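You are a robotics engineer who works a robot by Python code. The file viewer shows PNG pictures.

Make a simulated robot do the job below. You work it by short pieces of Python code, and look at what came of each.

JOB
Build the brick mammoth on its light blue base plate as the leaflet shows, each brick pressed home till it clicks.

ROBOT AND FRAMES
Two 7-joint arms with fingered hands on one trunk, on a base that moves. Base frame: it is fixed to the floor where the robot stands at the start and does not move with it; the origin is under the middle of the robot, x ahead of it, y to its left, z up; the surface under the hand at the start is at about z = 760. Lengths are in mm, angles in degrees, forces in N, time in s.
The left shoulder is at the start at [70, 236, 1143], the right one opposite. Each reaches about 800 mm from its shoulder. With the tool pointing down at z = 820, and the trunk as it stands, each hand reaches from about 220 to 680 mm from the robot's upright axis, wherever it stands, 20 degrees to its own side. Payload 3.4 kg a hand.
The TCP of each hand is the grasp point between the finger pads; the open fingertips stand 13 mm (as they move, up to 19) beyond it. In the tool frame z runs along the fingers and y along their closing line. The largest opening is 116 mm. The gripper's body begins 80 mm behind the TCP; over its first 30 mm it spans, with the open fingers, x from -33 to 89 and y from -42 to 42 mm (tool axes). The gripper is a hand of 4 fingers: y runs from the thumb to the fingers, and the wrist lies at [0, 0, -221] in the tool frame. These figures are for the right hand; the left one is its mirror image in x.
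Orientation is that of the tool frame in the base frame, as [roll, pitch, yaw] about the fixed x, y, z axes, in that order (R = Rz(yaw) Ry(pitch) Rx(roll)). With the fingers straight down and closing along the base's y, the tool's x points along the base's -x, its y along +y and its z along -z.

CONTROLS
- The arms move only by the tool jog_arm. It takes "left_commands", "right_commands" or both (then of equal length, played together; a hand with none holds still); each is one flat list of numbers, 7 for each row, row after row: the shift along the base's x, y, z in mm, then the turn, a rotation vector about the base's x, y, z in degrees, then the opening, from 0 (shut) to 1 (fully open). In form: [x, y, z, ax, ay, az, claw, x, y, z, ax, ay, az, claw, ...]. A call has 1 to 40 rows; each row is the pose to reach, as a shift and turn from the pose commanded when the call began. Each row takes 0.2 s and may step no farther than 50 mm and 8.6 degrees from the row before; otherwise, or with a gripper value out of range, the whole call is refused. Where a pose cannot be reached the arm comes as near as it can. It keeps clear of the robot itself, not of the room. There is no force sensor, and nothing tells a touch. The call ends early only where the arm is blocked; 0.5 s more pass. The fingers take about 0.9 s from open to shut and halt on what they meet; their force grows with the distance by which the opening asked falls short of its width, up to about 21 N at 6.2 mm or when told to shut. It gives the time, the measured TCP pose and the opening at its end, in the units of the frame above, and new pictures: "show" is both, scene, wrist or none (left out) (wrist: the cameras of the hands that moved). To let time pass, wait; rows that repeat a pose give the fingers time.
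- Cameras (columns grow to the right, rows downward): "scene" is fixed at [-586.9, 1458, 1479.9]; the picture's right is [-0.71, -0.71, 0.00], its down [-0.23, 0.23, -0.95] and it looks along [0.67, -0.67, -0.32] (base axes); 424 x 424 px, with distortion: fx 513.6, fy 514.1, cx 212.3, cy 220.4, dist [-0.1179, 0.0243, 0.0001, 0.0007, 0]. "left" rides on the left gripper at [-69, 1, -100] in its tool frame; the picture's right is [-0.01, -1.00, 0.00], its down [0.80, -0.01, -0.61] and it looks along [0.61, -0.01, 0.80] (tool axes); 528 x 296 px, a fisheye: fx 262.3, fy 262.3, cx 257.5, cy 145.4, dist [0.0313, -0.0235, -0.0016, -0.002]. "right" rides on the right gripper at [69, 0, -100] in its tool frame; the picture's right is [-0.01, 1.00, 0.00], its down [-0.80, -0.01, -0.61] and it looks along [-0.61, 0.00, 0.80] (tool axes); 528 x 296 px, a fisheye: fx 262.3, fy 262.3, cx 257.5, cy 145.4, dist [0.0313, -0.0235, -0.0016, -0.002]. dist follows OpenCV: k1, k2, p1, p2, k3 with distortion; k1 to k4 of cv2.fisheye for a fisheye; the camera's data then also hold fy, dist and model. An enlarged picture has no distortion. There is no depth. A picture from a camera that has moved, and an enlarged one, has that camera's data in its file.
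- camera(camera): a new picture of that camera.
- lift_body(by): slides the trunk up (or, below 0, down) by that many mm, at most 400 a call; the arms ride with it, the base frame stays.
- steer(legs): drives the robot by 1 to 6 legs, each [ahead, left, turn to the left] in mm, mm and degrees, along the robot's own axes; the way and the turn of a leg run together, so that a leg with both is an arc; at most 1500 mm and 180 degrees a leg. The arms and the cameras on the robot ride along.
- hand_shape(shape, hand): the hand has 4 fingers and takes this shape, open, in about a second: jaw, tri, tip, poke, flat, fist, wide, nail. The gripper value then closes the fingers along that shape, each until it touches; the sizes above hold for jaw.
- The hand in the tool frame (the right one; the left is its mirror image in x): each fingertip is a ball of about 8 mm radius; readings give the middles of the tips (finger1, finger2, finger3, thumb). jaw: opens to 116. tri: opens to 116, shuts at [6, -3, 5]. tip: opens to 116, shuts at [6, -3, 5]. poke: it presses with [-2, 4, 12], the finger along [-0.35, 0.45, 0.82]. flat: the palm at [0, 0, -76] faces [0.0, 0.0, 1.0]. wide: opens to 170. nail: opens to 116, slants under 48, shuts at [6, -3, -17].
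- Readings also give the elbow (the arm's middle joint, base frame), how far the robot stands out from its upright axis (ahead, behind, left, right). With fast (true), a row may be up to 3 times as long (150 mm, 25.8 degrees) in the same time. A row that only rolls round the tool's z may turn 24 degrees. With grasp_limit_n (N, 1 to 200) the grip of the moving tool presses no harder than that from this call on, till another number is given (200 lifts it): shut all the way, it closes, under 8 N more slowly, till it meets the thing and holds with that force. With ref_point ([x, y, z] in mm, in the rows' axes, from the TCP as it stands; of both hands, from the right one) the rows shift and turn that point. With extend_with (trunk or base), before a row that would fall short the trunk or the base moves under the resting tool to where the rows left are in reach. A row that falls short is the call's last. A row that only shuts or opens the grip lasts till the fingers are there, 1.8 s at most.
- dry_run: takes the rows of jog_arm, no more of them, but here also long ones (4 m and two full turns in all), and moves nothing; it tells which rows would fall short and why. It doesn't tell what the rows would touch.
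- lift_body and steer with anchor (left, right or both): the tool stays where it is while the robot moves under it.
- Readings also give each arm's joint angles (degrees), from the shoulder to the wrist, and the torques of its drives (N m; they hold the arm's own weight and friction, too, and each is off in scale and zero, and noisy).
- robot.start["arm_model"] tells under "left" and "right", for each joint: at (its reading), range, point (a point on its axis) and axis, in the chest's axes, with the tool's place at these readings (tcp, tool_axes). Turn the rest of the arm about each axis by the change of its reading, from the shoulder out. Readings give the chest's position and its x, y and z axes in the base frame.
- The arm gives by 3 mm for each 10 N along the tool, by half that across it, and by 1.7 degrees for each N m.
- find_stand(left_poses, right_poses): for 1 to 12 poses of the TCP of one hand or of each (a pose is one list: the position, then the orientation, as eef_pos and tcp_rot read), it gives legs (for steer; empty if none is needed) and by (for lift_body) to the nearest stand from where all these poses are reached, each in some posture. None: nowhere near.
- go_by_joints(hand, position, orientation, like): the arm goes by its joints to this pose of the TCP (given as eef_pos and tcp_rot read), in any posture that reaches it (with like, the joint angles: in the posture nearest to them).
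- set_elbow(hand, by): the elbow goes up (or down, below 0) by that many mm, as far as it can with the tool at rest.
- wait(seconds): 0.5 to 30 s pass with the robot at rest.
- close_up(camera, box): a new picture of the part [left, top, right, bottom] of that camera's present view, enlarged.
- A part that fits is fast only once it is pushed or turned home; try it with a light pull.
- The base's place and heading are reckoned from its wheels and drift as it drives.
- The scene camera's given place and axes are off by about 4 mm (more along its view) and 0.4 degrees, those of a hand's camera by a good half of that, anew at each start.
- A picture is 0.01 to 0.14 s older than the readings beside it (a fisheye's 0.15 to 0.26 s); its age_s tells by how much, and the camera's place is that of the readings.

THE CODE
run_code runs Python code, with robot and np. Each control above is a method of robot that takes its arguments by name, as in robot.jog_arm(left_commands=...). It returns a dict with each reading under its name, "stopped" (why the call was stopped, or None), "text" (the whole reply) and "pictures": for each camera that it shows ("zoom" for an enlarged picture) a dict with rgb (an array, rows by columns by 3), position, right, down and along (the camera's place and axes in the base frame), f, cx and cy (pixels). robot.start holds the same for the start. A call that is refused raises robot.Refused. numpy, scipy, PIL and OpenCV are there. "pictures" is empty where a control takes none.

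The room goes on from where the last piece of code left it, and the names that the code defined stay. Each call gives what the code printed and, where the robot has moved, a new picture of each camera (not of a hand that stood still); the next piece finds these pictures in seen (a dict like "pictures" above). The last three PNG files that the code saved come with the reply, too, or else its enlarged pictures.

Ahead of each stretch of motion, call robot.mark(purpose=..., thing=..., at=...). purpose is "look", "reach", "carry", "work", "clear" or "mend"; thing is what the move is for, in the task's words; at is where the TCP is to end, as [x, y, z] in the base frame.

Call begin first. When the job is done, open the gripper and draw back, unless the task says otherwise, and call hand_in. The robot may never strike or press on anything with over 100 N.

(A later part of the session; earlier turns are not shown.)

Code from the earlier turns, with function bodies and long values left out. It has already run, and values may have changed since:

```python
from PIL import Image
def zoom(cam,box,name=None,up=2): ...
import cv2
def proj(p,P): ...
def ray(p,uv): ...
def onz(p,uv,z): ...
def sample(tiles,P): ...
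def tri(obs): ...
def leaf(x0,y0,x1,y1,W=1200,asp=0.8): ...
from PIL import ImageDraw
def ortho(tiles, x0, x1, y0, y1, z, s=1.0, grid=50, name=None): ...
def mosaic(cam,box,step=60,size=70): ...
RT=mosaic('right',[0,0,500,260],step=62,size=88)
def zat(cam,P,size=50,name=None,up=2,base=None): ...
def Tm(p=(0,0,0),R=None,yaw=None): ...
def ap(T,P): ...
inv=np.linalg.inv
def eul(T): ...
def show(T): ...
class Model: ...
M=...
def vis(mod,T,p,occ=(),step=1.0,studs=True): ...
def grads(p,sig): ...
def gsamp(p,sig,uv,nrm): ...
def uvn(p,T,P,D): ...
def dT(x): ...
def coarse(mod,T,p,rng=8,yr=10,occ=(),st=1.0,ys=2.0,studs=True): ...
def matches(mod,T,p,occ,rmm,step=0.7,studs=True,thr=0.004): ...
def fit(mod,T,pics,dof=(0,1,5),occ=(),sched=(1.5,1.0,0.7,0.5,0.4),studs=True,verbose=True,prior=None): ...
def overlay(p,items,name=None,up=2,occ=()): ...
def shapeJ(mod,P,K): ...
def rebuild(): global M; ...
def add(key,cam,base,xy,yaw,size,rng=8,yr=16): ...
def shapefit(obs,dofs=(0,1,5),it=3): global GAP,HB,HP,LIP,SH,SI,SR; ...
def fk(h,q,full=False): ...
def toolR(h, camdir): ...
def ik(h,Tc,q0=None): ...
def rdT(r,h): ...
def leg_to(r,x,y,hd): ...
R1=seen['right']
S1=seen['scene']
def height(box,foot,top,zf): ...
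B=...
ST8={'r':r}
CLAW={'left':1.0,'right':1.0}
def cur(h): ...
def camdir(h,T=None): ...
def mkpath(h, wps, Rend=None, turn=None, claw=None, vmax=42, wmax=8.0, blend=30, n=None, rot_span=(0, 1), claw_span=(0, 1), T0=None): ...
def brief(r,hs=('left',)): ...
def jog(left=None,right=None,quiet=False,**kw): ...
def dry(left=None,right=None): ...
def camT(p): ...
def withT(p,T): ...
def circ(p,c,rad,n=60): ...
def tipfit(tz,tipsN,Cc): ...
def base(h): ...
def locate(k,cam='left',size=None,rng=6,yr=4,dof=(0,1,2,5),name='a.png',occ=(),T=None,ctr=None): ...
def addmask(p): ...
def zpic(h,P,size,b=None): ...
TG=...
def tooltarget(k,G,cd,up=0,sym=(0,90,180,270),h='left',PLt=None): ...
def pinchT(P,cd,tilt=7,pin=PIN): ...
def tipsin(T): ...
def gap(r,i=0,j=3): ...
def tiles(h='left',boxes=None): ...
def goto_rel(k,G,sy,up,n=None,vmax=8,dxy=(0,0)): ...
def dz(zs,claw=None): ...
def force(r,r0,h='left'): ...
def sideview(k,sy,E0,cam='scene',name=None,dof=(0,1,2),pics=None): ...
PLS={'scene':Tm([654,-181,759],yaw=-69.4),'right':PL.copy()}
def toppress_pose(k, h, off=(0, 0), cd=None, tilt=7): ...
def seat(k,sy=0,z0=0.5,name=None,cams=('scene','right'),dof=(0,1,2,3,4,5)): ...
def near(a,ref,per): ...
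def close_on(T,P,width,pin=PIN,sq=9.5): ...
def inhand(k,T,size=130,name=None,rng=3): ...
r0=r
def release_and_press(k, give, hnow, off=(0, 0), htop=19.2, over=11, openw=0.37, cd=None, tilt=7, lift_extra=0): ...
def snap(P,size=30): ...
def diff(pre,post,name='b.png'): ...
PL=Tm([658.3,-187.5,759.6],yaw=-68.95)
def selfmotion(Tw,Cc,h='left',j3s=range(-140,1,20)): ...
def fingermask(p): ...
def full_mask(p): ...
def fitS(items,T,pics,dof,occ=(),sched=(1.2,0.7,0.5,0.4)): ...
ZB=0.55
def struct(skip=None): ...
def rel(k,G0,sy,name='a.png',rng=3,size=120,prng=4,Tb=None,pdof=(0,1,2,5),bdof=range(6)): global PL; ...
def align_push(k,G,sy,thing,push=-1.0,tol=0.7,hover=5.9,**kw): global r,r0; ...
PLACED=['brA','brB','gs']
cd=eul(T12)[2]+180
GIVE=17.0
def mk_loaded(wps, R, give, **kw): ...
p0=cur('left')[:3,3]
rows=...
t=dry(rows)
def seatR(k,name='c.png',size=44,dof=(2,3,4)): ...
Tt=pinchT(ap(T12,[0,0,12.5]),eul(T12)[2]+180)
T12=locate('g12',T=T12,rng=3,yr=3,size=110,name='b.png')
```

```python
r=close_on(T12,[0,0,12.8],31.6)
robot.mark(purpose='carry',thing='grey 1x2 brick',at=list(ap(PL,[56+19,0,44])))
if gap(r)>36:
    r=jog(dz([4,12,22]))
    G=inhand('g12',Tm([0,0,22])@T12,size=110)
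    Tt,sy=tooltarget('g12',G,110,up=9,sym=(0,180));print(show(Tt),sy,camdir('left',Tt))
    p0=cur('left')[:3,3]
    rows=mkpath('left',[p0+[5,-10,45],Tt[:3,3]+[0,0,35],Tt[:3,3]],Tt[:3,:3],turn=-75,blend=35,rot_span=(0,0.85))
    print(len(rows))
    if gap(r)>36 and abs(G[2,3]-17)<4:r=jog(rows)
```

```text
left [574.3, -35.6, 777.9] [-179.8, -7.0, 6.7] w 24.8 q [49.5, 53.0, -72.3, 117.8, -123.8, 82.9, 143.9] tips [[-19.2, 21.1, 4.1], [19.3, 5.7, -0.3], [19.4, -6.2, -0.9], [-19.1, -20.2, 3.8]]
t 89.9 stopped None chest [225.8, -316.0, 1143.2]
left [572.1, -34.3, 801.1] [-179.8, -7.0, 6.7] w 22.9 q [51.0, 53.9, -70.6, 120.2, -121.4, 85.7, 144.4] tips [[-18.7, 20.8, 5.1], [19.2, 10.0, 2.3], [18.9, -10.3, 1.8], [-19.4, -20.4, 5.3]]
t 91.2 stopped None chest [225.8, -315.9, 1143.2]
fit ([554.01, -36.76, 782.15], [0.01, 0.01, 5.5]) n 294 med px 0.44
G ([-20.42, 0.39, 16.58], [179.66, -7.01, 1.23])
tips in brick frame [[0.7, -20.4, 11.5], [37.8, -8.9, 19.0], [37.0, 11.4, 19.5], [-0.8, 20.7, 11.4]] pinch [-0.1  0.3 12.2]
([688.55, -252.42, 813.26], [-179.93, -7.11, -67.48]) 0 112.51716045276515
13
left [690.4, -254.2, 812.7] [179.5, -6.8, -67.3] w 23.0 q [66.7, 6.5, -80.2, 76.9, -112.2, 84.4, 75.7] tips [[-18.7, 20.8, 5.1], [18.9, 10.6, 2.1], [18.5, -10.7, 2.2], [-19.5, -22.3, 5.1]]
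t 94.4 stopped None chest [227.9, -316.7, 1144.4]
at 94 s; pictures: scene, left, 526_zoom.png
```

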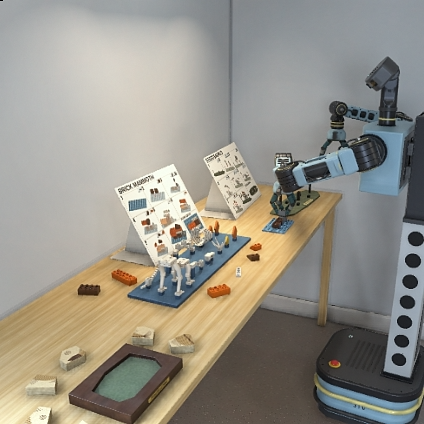

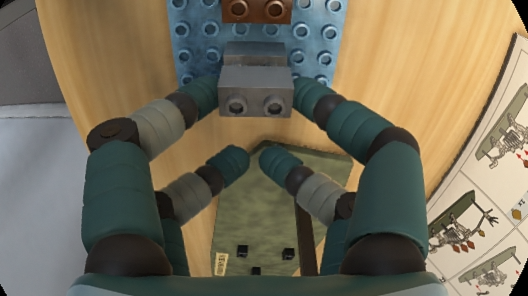

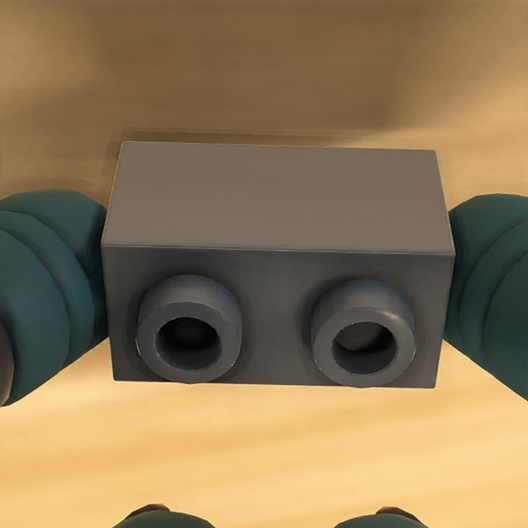

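```python
G,E=rel('g12',G,sy,size=100)
```

```text
plate ([661.31, -184.48, 759.04], [-0.12, -0.1, -68.36]) 1486 0.5
G ([-20.43, 0.14, 16.46], [-180.0, -6.87, 0.98])
brick vs target (plate axes) ([1.26, 0.63, 9.2], [-0.26, 0.17, 0.03])
at 94 s; pictures: a.png
```

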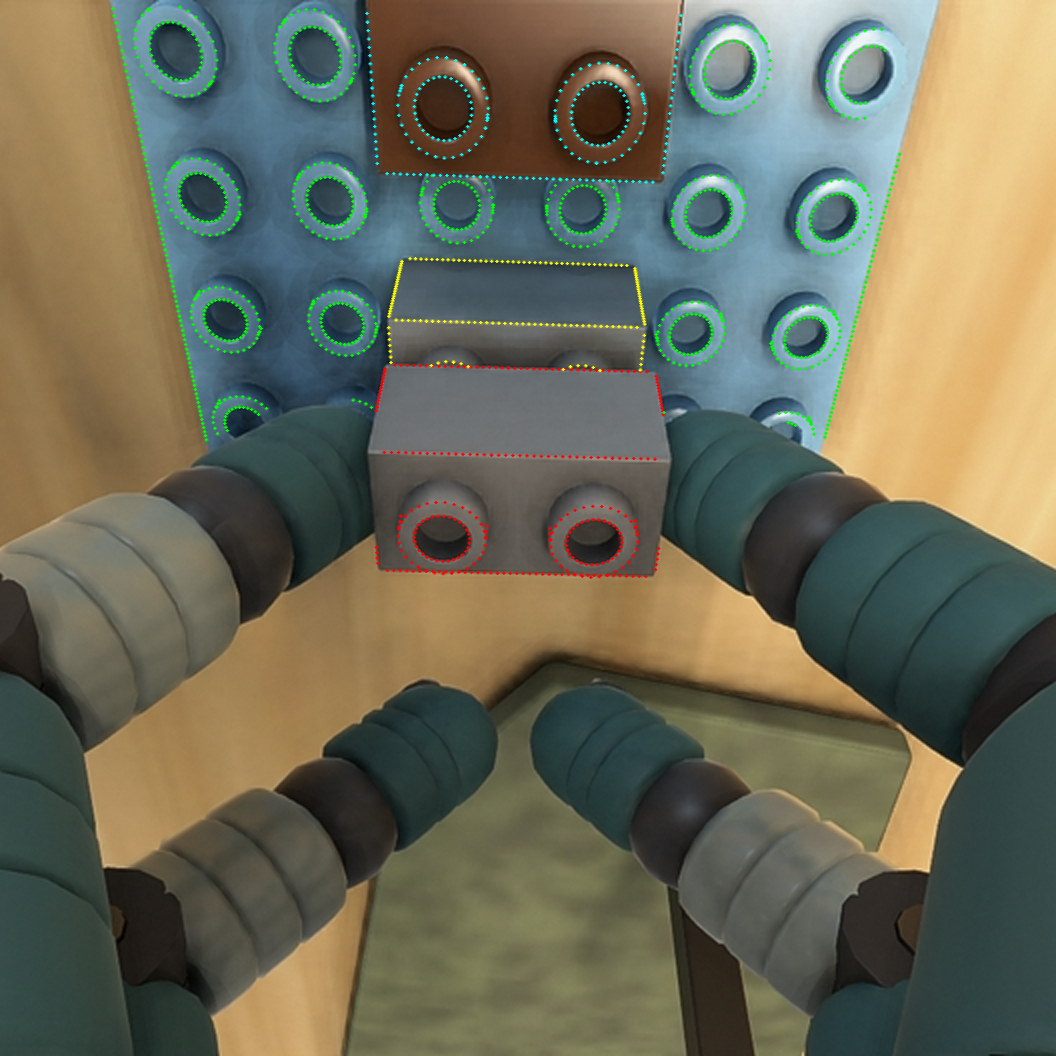

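```python
G,E,give=align_push('g12',G,sy,'grey 1x2 brick',push=-4.5,size=100)
```

```text
plate ([661.17, -183.66, 757.96], [-0.12, -0.1, -68.77]) 1430 0.56
G ([-20.43, 0.19, 16.82], [179.42, -6.88, 1.11])
brick vs target (plate axes) ([0.52, 0.45, 6.93], [-0.03, -0.11, 0.01])
left [688.1, -253.2, 801.9] [-179.6, -7.1, -68.0] w 24.0 q [65.8, 6.8, -81.1, 76.9, -113.4, 82.9, 75.2] tips [[-18.4, 21.0, 3.9], [19.0, 8.2, -0.7], [18.6, -7.2, -0.2], [-18.8, -21.2, 3.9]]
t 96.3 stopped None chest [225.9, -317.7, 1143.4]
F (array([-0. ,  0.2,  8.6]), 8.5)
plate ([660.9, -184.4, 758.96], [-0.12, -0.1, -68.38]) 1423 0.49
G ([-20.08, -0.2, 14.04], [179.33, -6.53, 0.59])
brick vs target (plate axes) ([-0.16, 0.06, 0.84], [-0.08, -0.46, -0.16])
give 2.5655948328197837
at 96 s; pictures: scene, left, a.png
```

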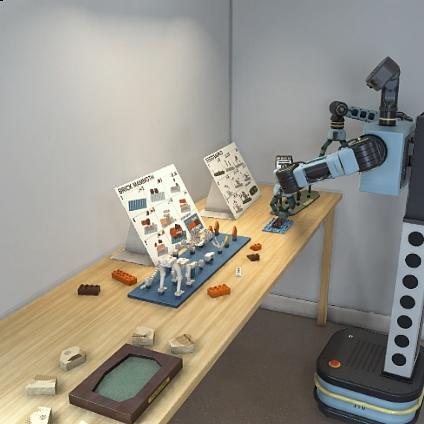

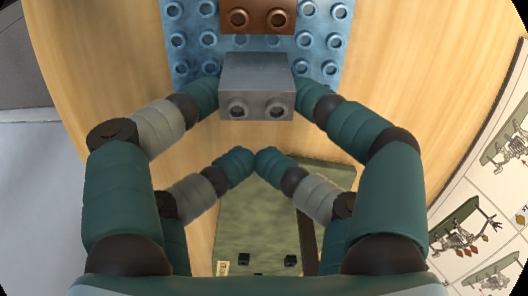

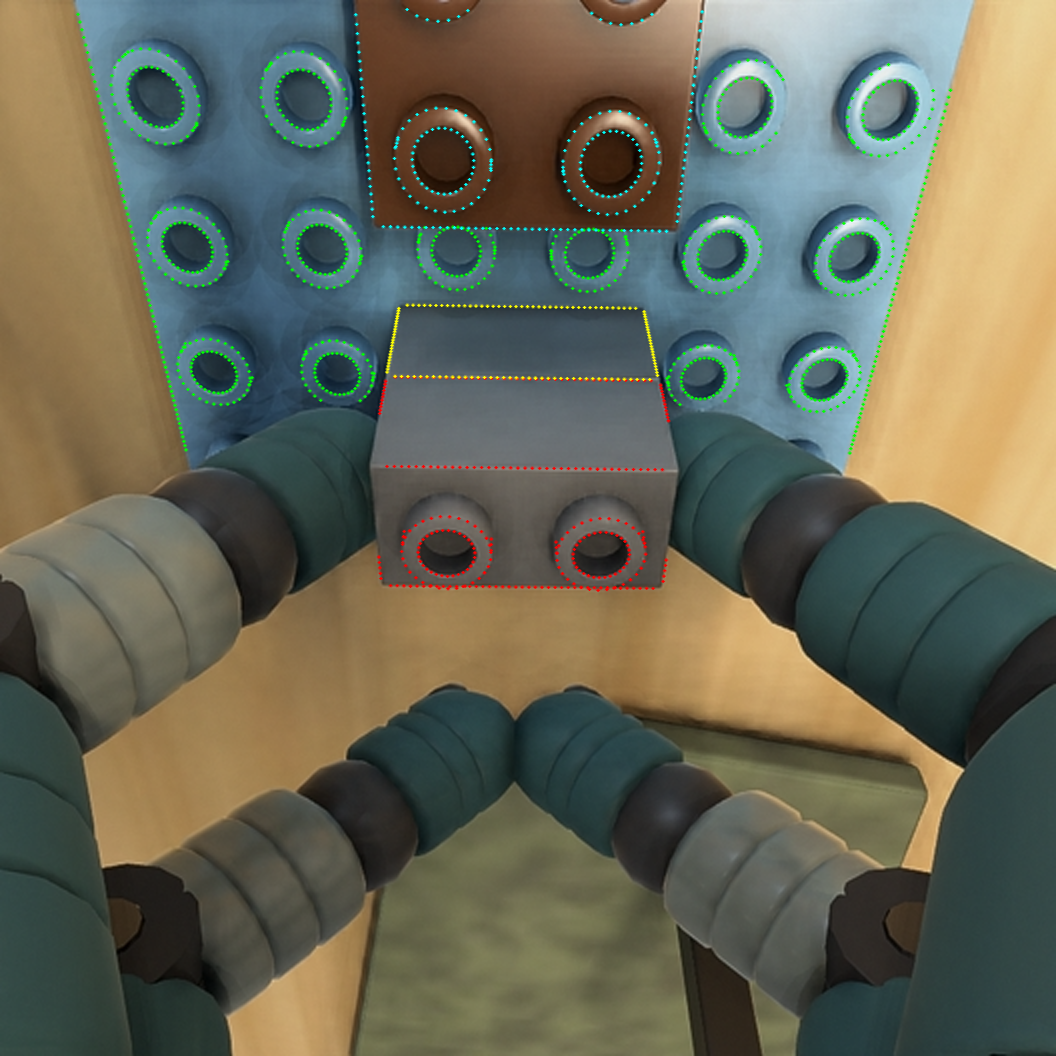

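```python
pre=snap([45,0,30],24)
r=jog(dz([-1.5,-3]));print(force(r,r0))
diff(pre,snap([45,0,30],24))
G,E=rel('g12',G,sy,name=None,size=100)
seatR('g12')
```

```text
left [689.0, -252.8, 800.6] [-179.5, -7.0, -68.0] w 23.8 q [65.6, 6.7, -81.2, 76.7, -113.5, 82.7, 75.2] tips [[-18.4, 21.0, 3.9], [19.4, 9.5, 0.7], [18.3, -8.0, 1.1], [-17.5, -20.8, 4.3]]
t 97.3 stopped None chest [225.8, -317.7, 1143.3]
(array([-0.2,  0.3,  9.9]), 9.6)
plate ([662.0, -184.0, 759.61], [-0.12, -0.1, -68.38]) 1413 0.51
G ([-19.7, -0.33, 12.35], [179.35, -6.52, 0.55])
brick vs target (plate axes) ([-0.1, 0.02, 0.63], [0.03, -0.37, -0.11])
g12 right cam ([-0.0, 0.0, 0.31], [0.4, -0.09, -0.0])
at 97 s; pictures: scene, b.png, c.png
```

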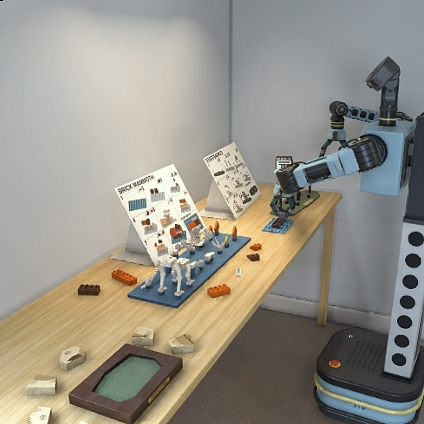

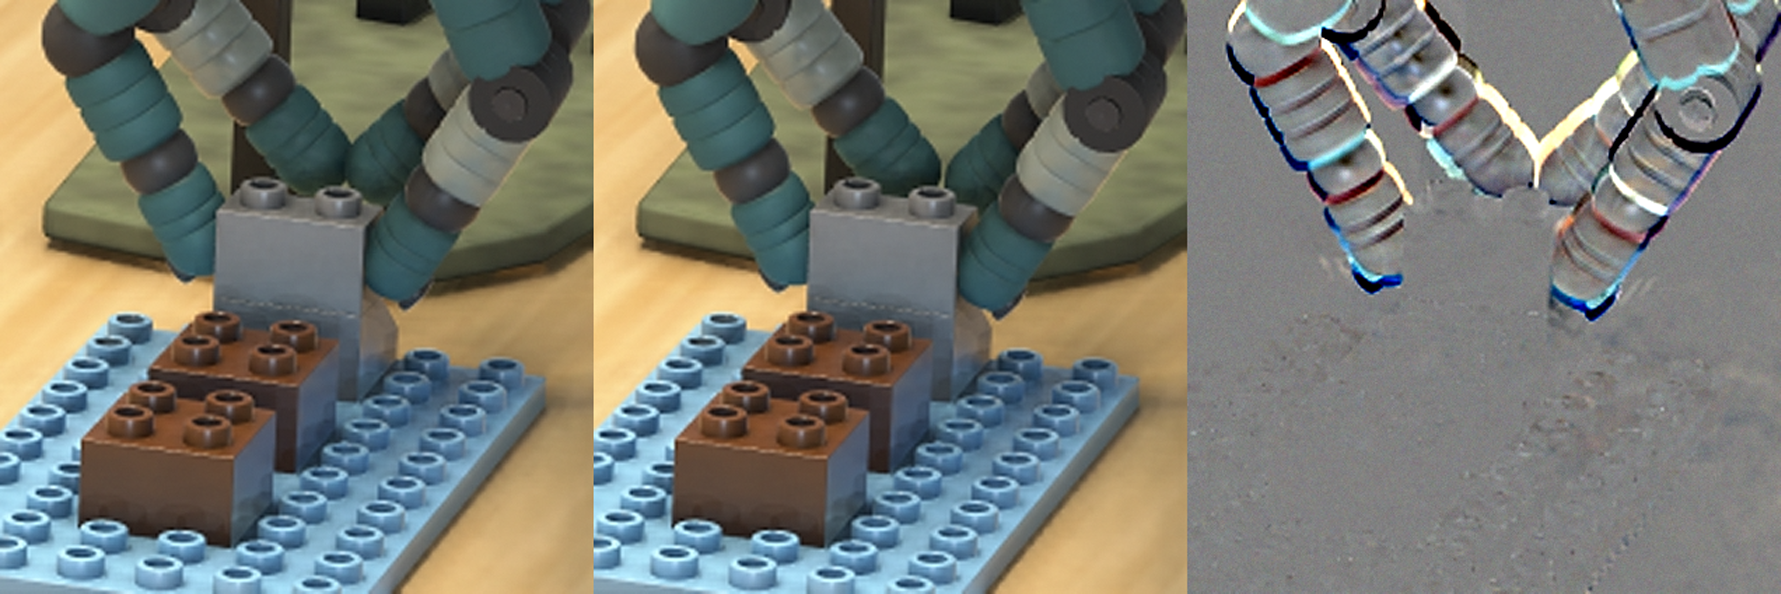

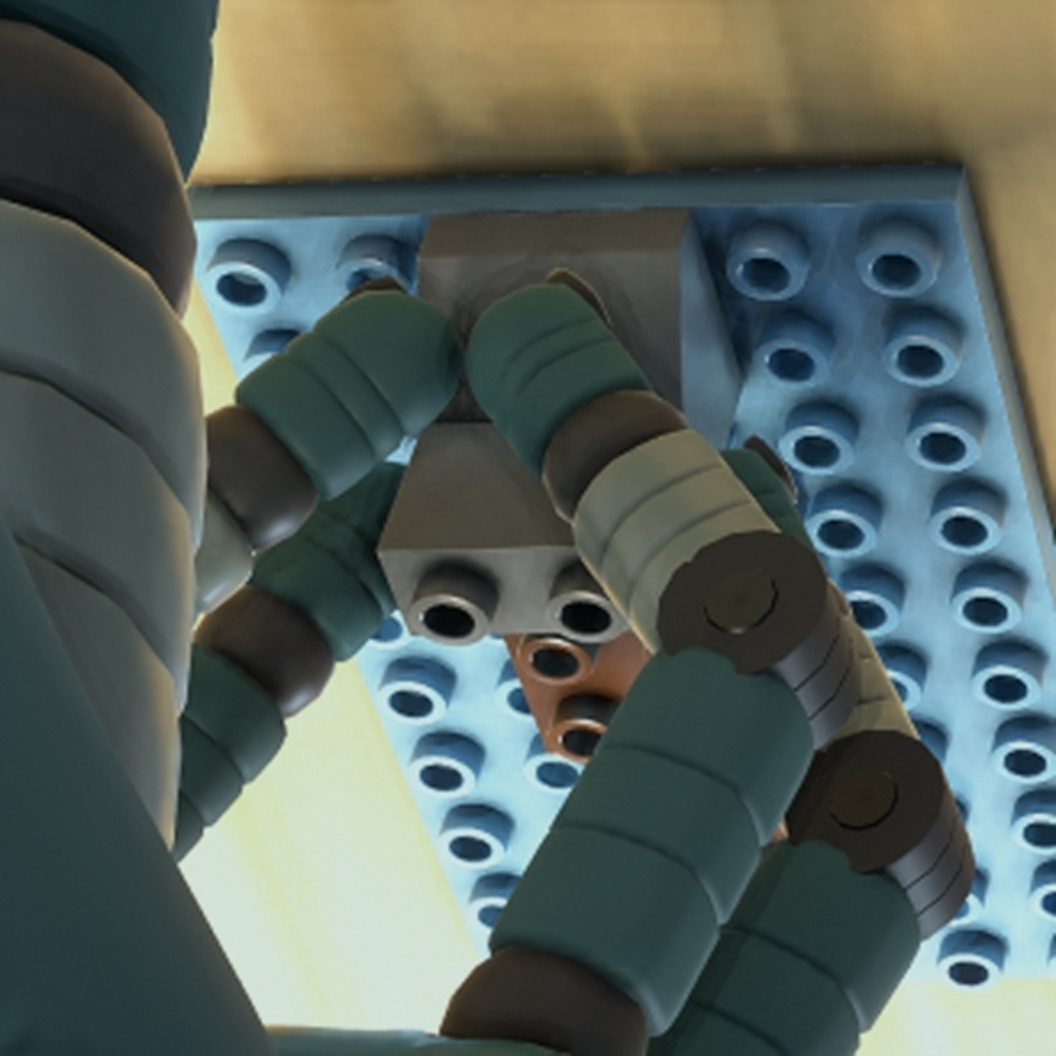

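```python
PLACED=['brA','brB','gs','g12']
NV=np.array([np.cos(np.radians(20.6)),np.sin(np.radians(20.6))]);TV=np.array([-NV[1],NV[0]])
def nt(p):return np.round([np.dot(p[:2],NV),np.dot(p[:2],TV)])
def xy(n,t):return n*NV+t*TV
def robT(r):x,y,h=r['robot x, y, heading'];return Tm([x,y,0],yaw=h)
FAR=list(xy(262,120))+[-4.0];TF=Tm([FAR[0],FAR[1],0],yaw=FAR[2]);Tn=robT(r)
Tend=pinchT([590,585,965],-48.6);Tpre=Tn@inv(TF)@Tend
print('far',FAR,'pre',show(Tpre),camdir('left',Tpre),'right hand there',nt((TF@inv(Tn)@cur('right'))[:3,3]),'shoulder',nt(ap(TF,[67,236,0])))
for P,cd in(([696,718,772],-48.6),([696,718,830],-48.6)):print(ik('left',inv(TF@Tm([0,0,1143]))@pinchT(P,cd)))
p0=cur('left')[:3,3];c0=CLAW['left']
rel_rows=np.array([[0,0,2,0,0,0,(c0+.37)/2],[0,0,3.5,0,0,0,.37]])
CL=CLAW['left'];CLAW['left']=0.37
rows=mkpath('left',[p0+[0,0,70],[600,-60,930],Tpre[:3,3]],Tpre[:3,:3],turn=-140,claw=0.75,blend=45,rot_span=(0.12,1),claw_span=(0.3,0.9),vmax=46)
CLAW['left']=CL;rows[:,2]+=3.5;rows=np.vstack([rel_rows,rows]);print(len(rows));t=dry(rows)
```

```text
far [np.float64(203.02660055504677), np.float64(204.50965617070867), -4.0] pre ([448.63, 181.28, 971.78], [180.0, -7.0, 150.5]) -29.500000000000004 right hand there [ 421. -340.] shoulder [421. 307.]
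(array([  58.63548792,   69.06209801,  -73.80454932,   63.76861188,
        -99.41534039,   77.94583578, -139.53476096]), np.float64(4.8408268683121715e-12), np.float64(32.46523903839142))
(array([  68.07252243,   73.40557901,  -77.52079256,   69.37170204,
        -97.98717568,   84.58624584, -138.36142063]), np.float64(3.1266522252882527e-13), np.float64(30.413754155999783))
25
every row is in reach
left fingertips at the last pose, as now bent (base frame): [[474.0, 190.0, 963.0], [436.0, 198.0, 971.0], [428.0, 183.0, 971.0], [453.0, 154.0, 963.0]]
at 97 s; pictures: scene
```

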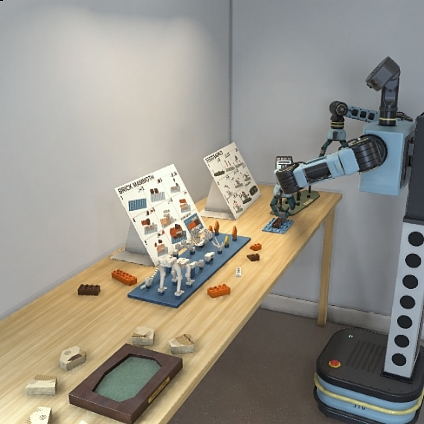

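```python
robot.mark(purpose='clear',thing='grey 1x2 brick',at=list(Tpre[:3,3]))
r=jog(rows)
if r['stopped'] is None and r['left_eef_pos'][2]>960:
    seatR('g12')
    robot.mark(purpose='reach',thing='brown 2x4 brick',at=list(pinchT([696,718,772],-48.6)[:3,3]))
    r=robot.steer(legs=[leg_to(r,*FAR)]);ST8['r']=r;brief(r);print(r['robot x, y, heading'])
```

```text
left [448.8, 180.3, 969.8] [179.9, -7.1, 150.9] w 87.4 q [69.8, 93.7, -61.8, 119.8, -87.2, 103.0, -107.8] tips [[-18.7, 51.3, 5.2], [19.2, 51.6, 5.3], [18.8, -51.0, 4.8], [-17.1, -50.8, 5.3]]
t 103.5 stopped None chest [224.3, -315.7, 1143.5]
g12 right cam ([-0.0, 0.0, 0.29], [0.51, -0.04, -0.0])
left [577.1, 605.2, 970.2] [179.8, -7.1, 131.9] w 87.4 q [69.8, 93.7, -61.8, 119.8, -87.2, 103.0, -107.9] tips [[-18.7, 51.3, 5.2], [19.2, 51.6, 5.3], [18.8, -51.0, 4.8], [-17.1, -50.8, 5.3]]
t 106.7 stopped None chest [205.7, 207.6, 1143.3]
[199.8, 212.7, -3.6]
at 107 s; pictures: scene, right, left, c.png
```

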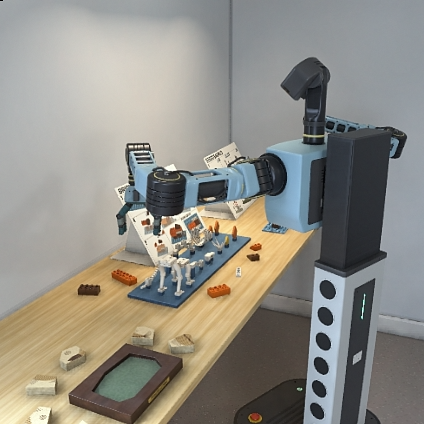

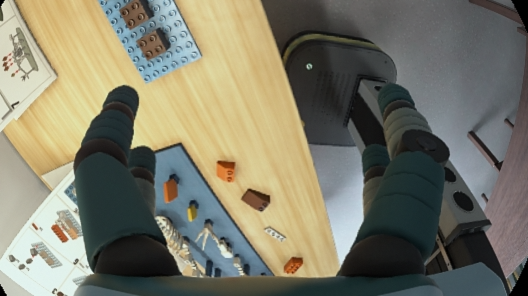

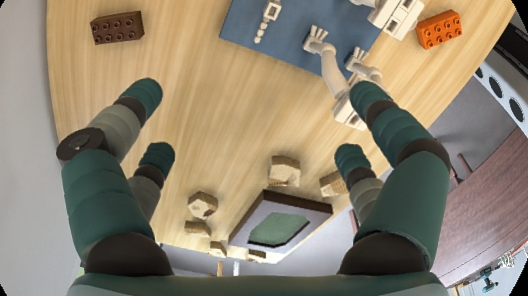

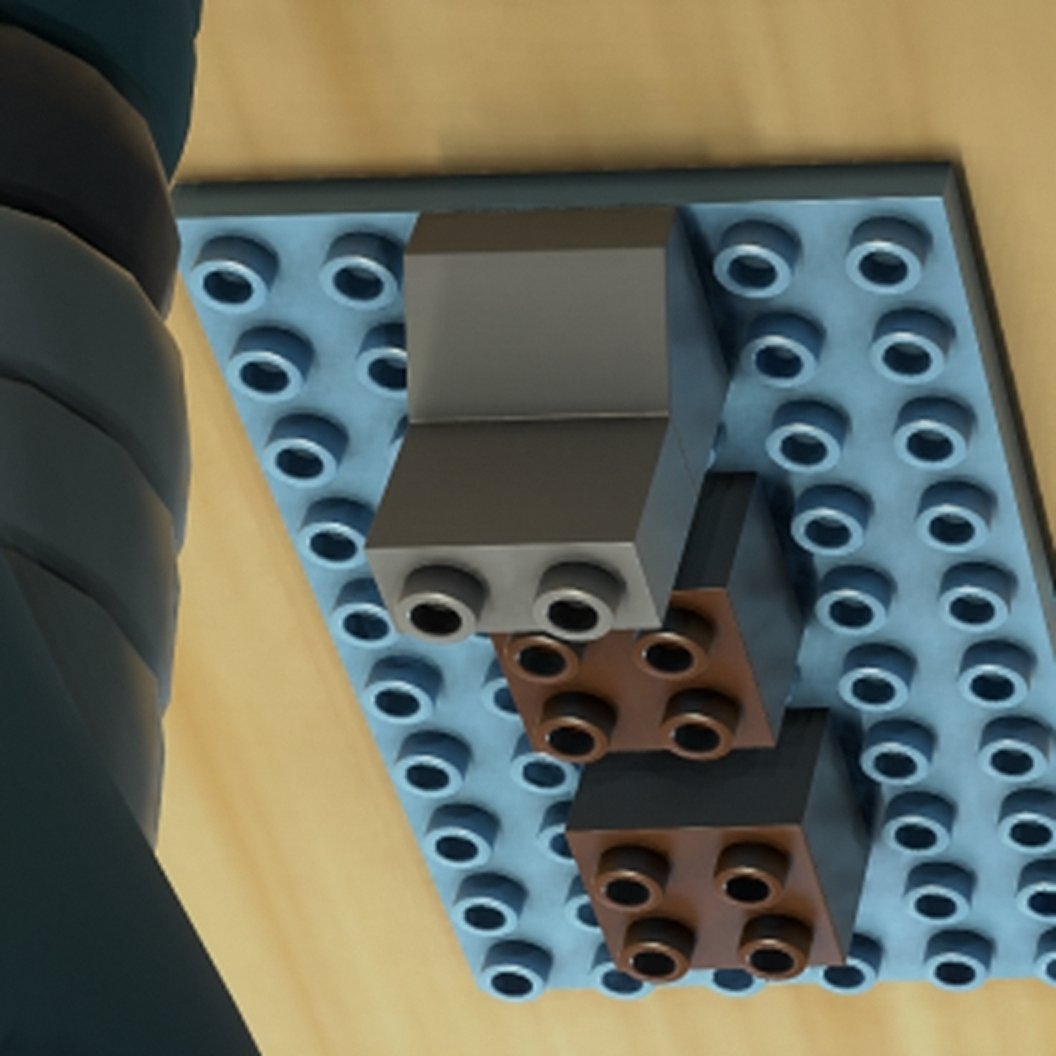

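```python
zoom('left',[150,180,260,290],'a.png');zoom('left',[240,150,360,270],'b.png');zoom('left',[20,0,200,180],'c.png');
```

```text
at 107 s; pictures: a.png, b.png, c.png
```

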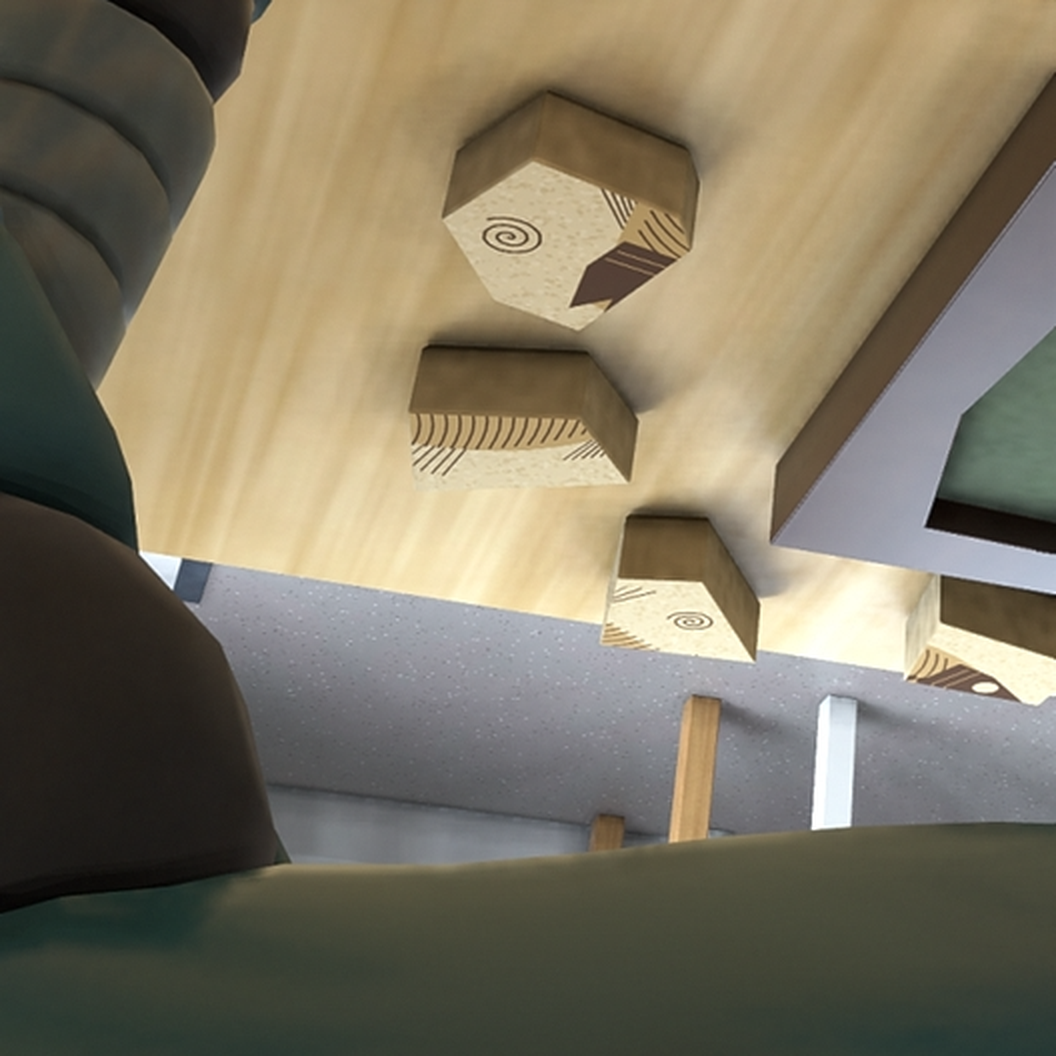

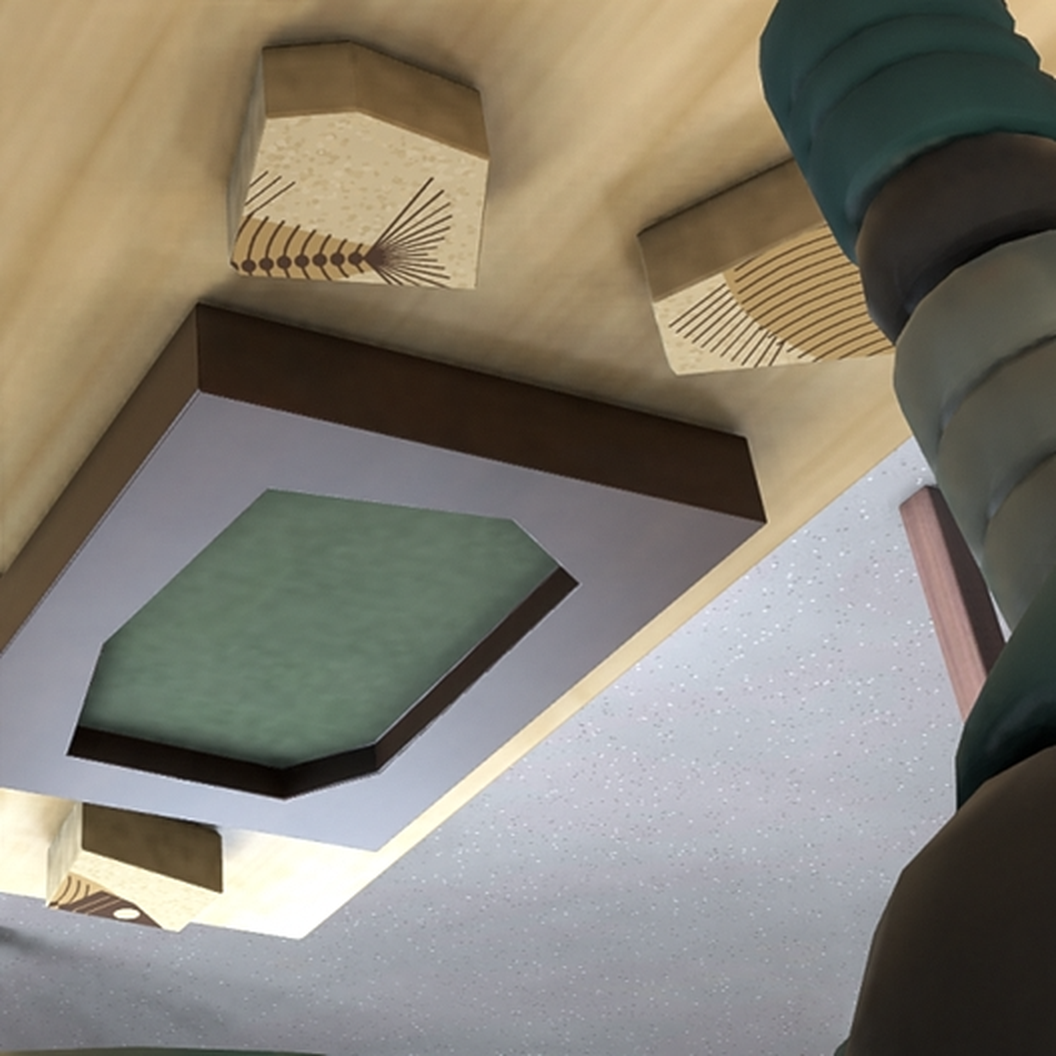

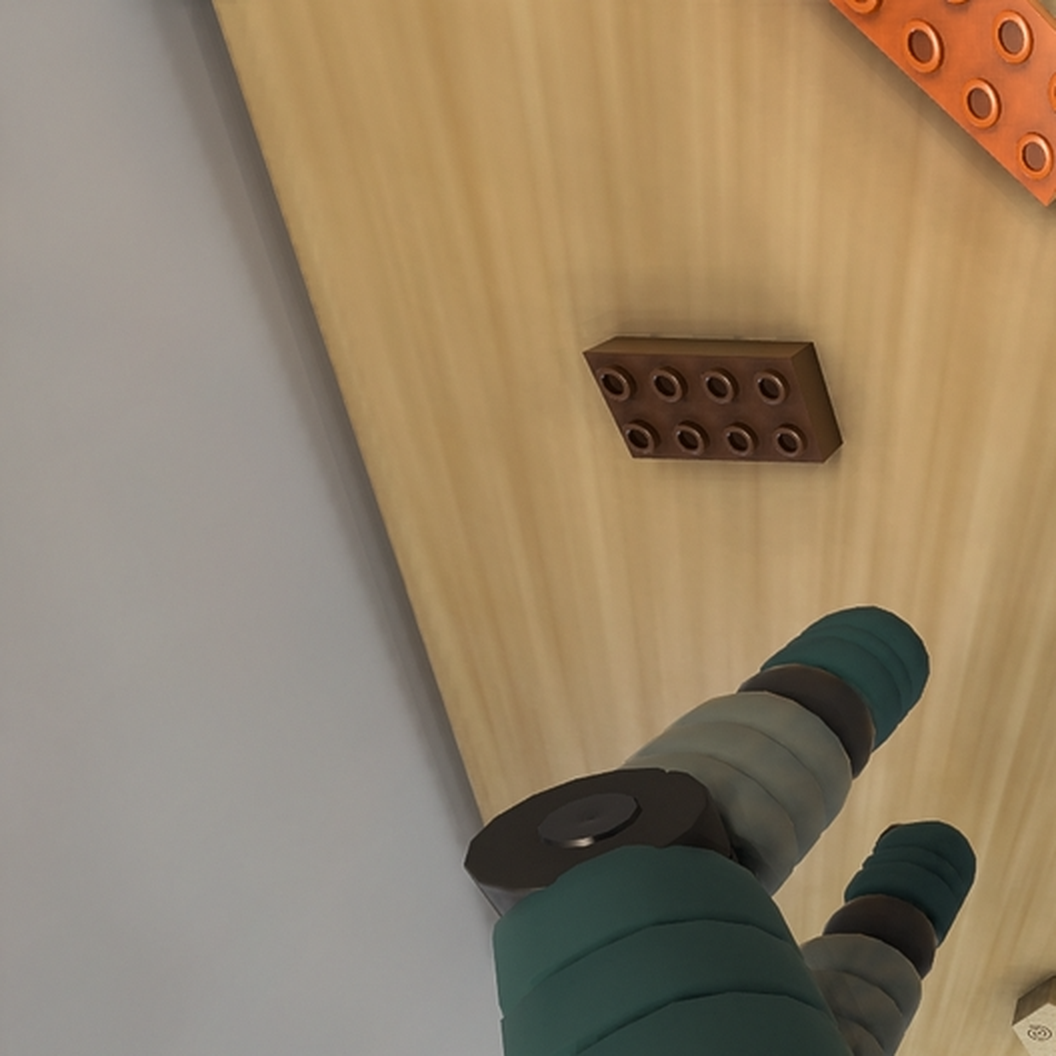

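```python
LF=mosaic('left',[0,0,500,260],step=70,size=100);bL=base('left');LF=[withT(p,camT(bL)) for p in LF]
T24=locate('b24',T=Tm([694,720,760],yaw=41.4),rng=14,yr=4,dof=(0,1,5));B['b24'][1]=T24
print(nt(T24[:3,3]))
cd=eul(T24)[2]-90
Tt=pinchT(ap(T24,[0,0,58]),cd)
rows=mkpath('left',[Tt[:3,3]+[0,0,110],Tt[:3,3]],Tt[:3,:3],claw=0.72,blend=70)
t=dry(rows)
if t.startswith('every row'):r=jog(rows)
```

```text
fit ([700.33, 723.53, 760.0], [0.0, 0.0, 41.01]) n 971 med px 0.62
[910. 431.]
every row is in reach
left fingertips at the last pose, as now bent (base frame): [[740.0, 757.0, 817.0], [715.0, 786.0, 821.0], [638.0, 719.0, 821.0], [662.0, 691.0, 817.0]]
left [691.3, 737.2, 820.2] [-179.9, -7.0, 131.2] w 84.5 q [58.5, 71.2, -66.0, 67.5, -102.0, 85.2, -139.5] tips [[-19.2, 50.5, 5.9], [18.6, 50.4, 5.6], [19.4, -50.0, 4.8], [-17.9, -50.6, 4.9]]
t 108.9 stopped None chest [206.3, 209.0, 1143.8]
at 109 s; pictures: scene, left, a.png
```

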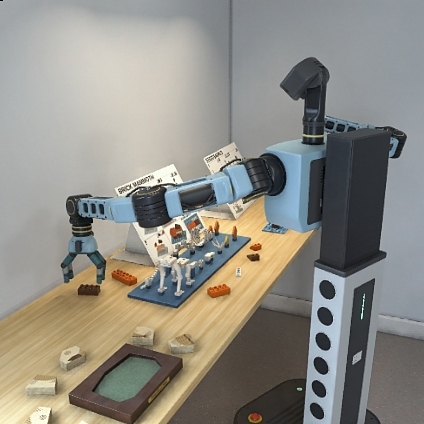

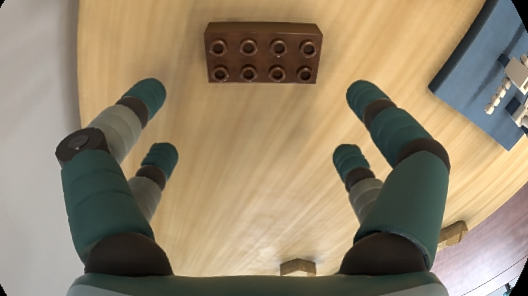

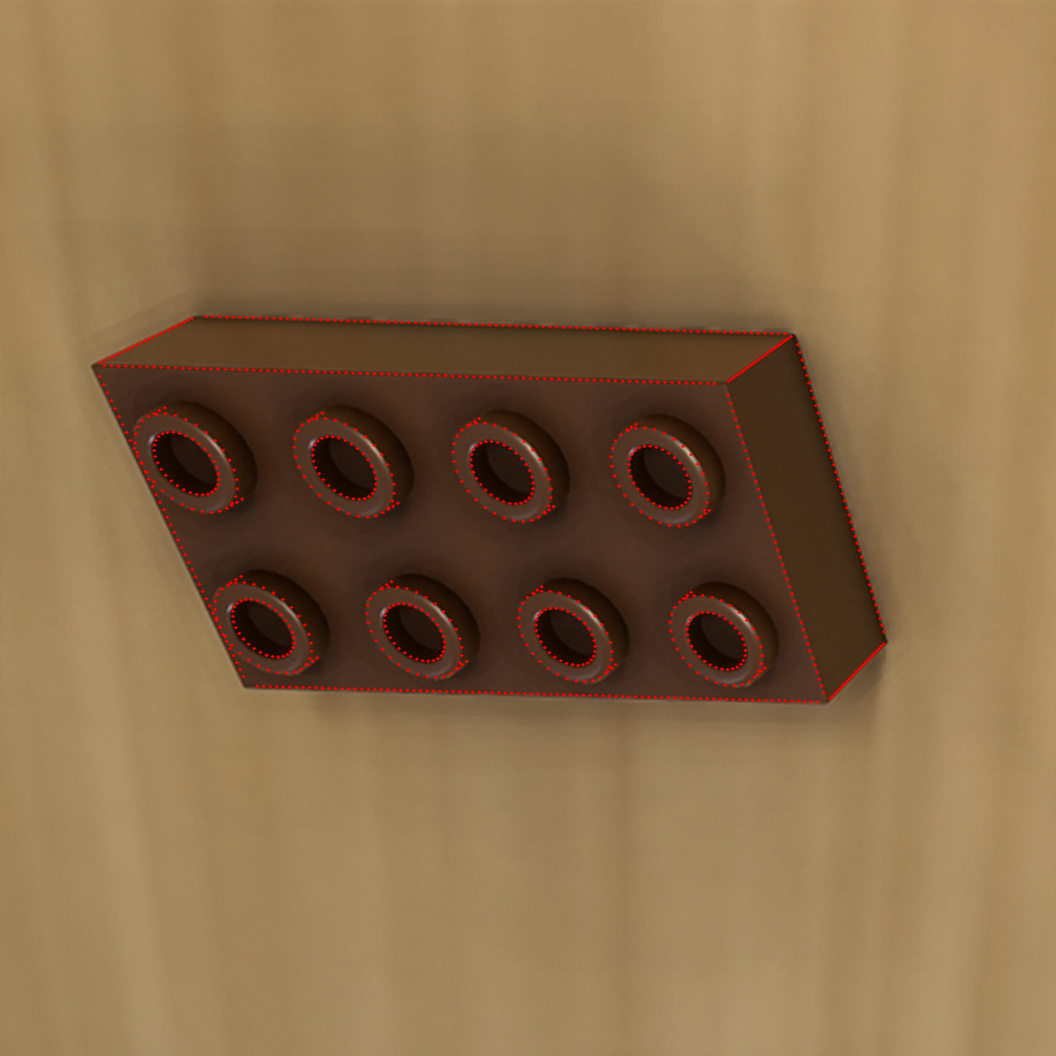

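```python
def orthoNT(tiles,s=0.75,z=760):
    n=np.arange(1080,380,-1/s);t=np.arange(1400,-1100,-1/s);T_,N_=np.meshgrid(t,n)
    P=np.stack([N_*NV[0]+T_*TV[0],N_*NV[1]+T_*TV[1],np.full_like(N_,z)],-1)
    I=Image.fromarray(sample(tiles,P));d=ImageDraw.Draw(I)
    for tt in range(-1000,1400,200):
        for nn in range(400,1080,200):
            u,v=(1400-tt)*s,(1080-nn)*s;d.line([(u-3,v),(u+3,v)],fill=(255,0,0));d.line([(u,v-3),(u,v+3)],fill=(255,0,0))
        d.text(((1400-tt)*s,2),str(tt),fill=(255,0,0))
    return np.array(I)
L2=mosaic('left',[0,0,500,260],step=70,size=100)
a=np.vstack([orthoNT(LF),orthoNT(L2)]);Image.fromarray(a).save('a.png')
S2=robot.camera(camera='scene')['pictures']['scene']
b=np.vstack([orthoNT([S1]),orthoNT([R1]),orthoNT(RT)]);Image.fromarray(b).save('b.png')
```

```text
at 109 s; pictures: a.png, b.png
```

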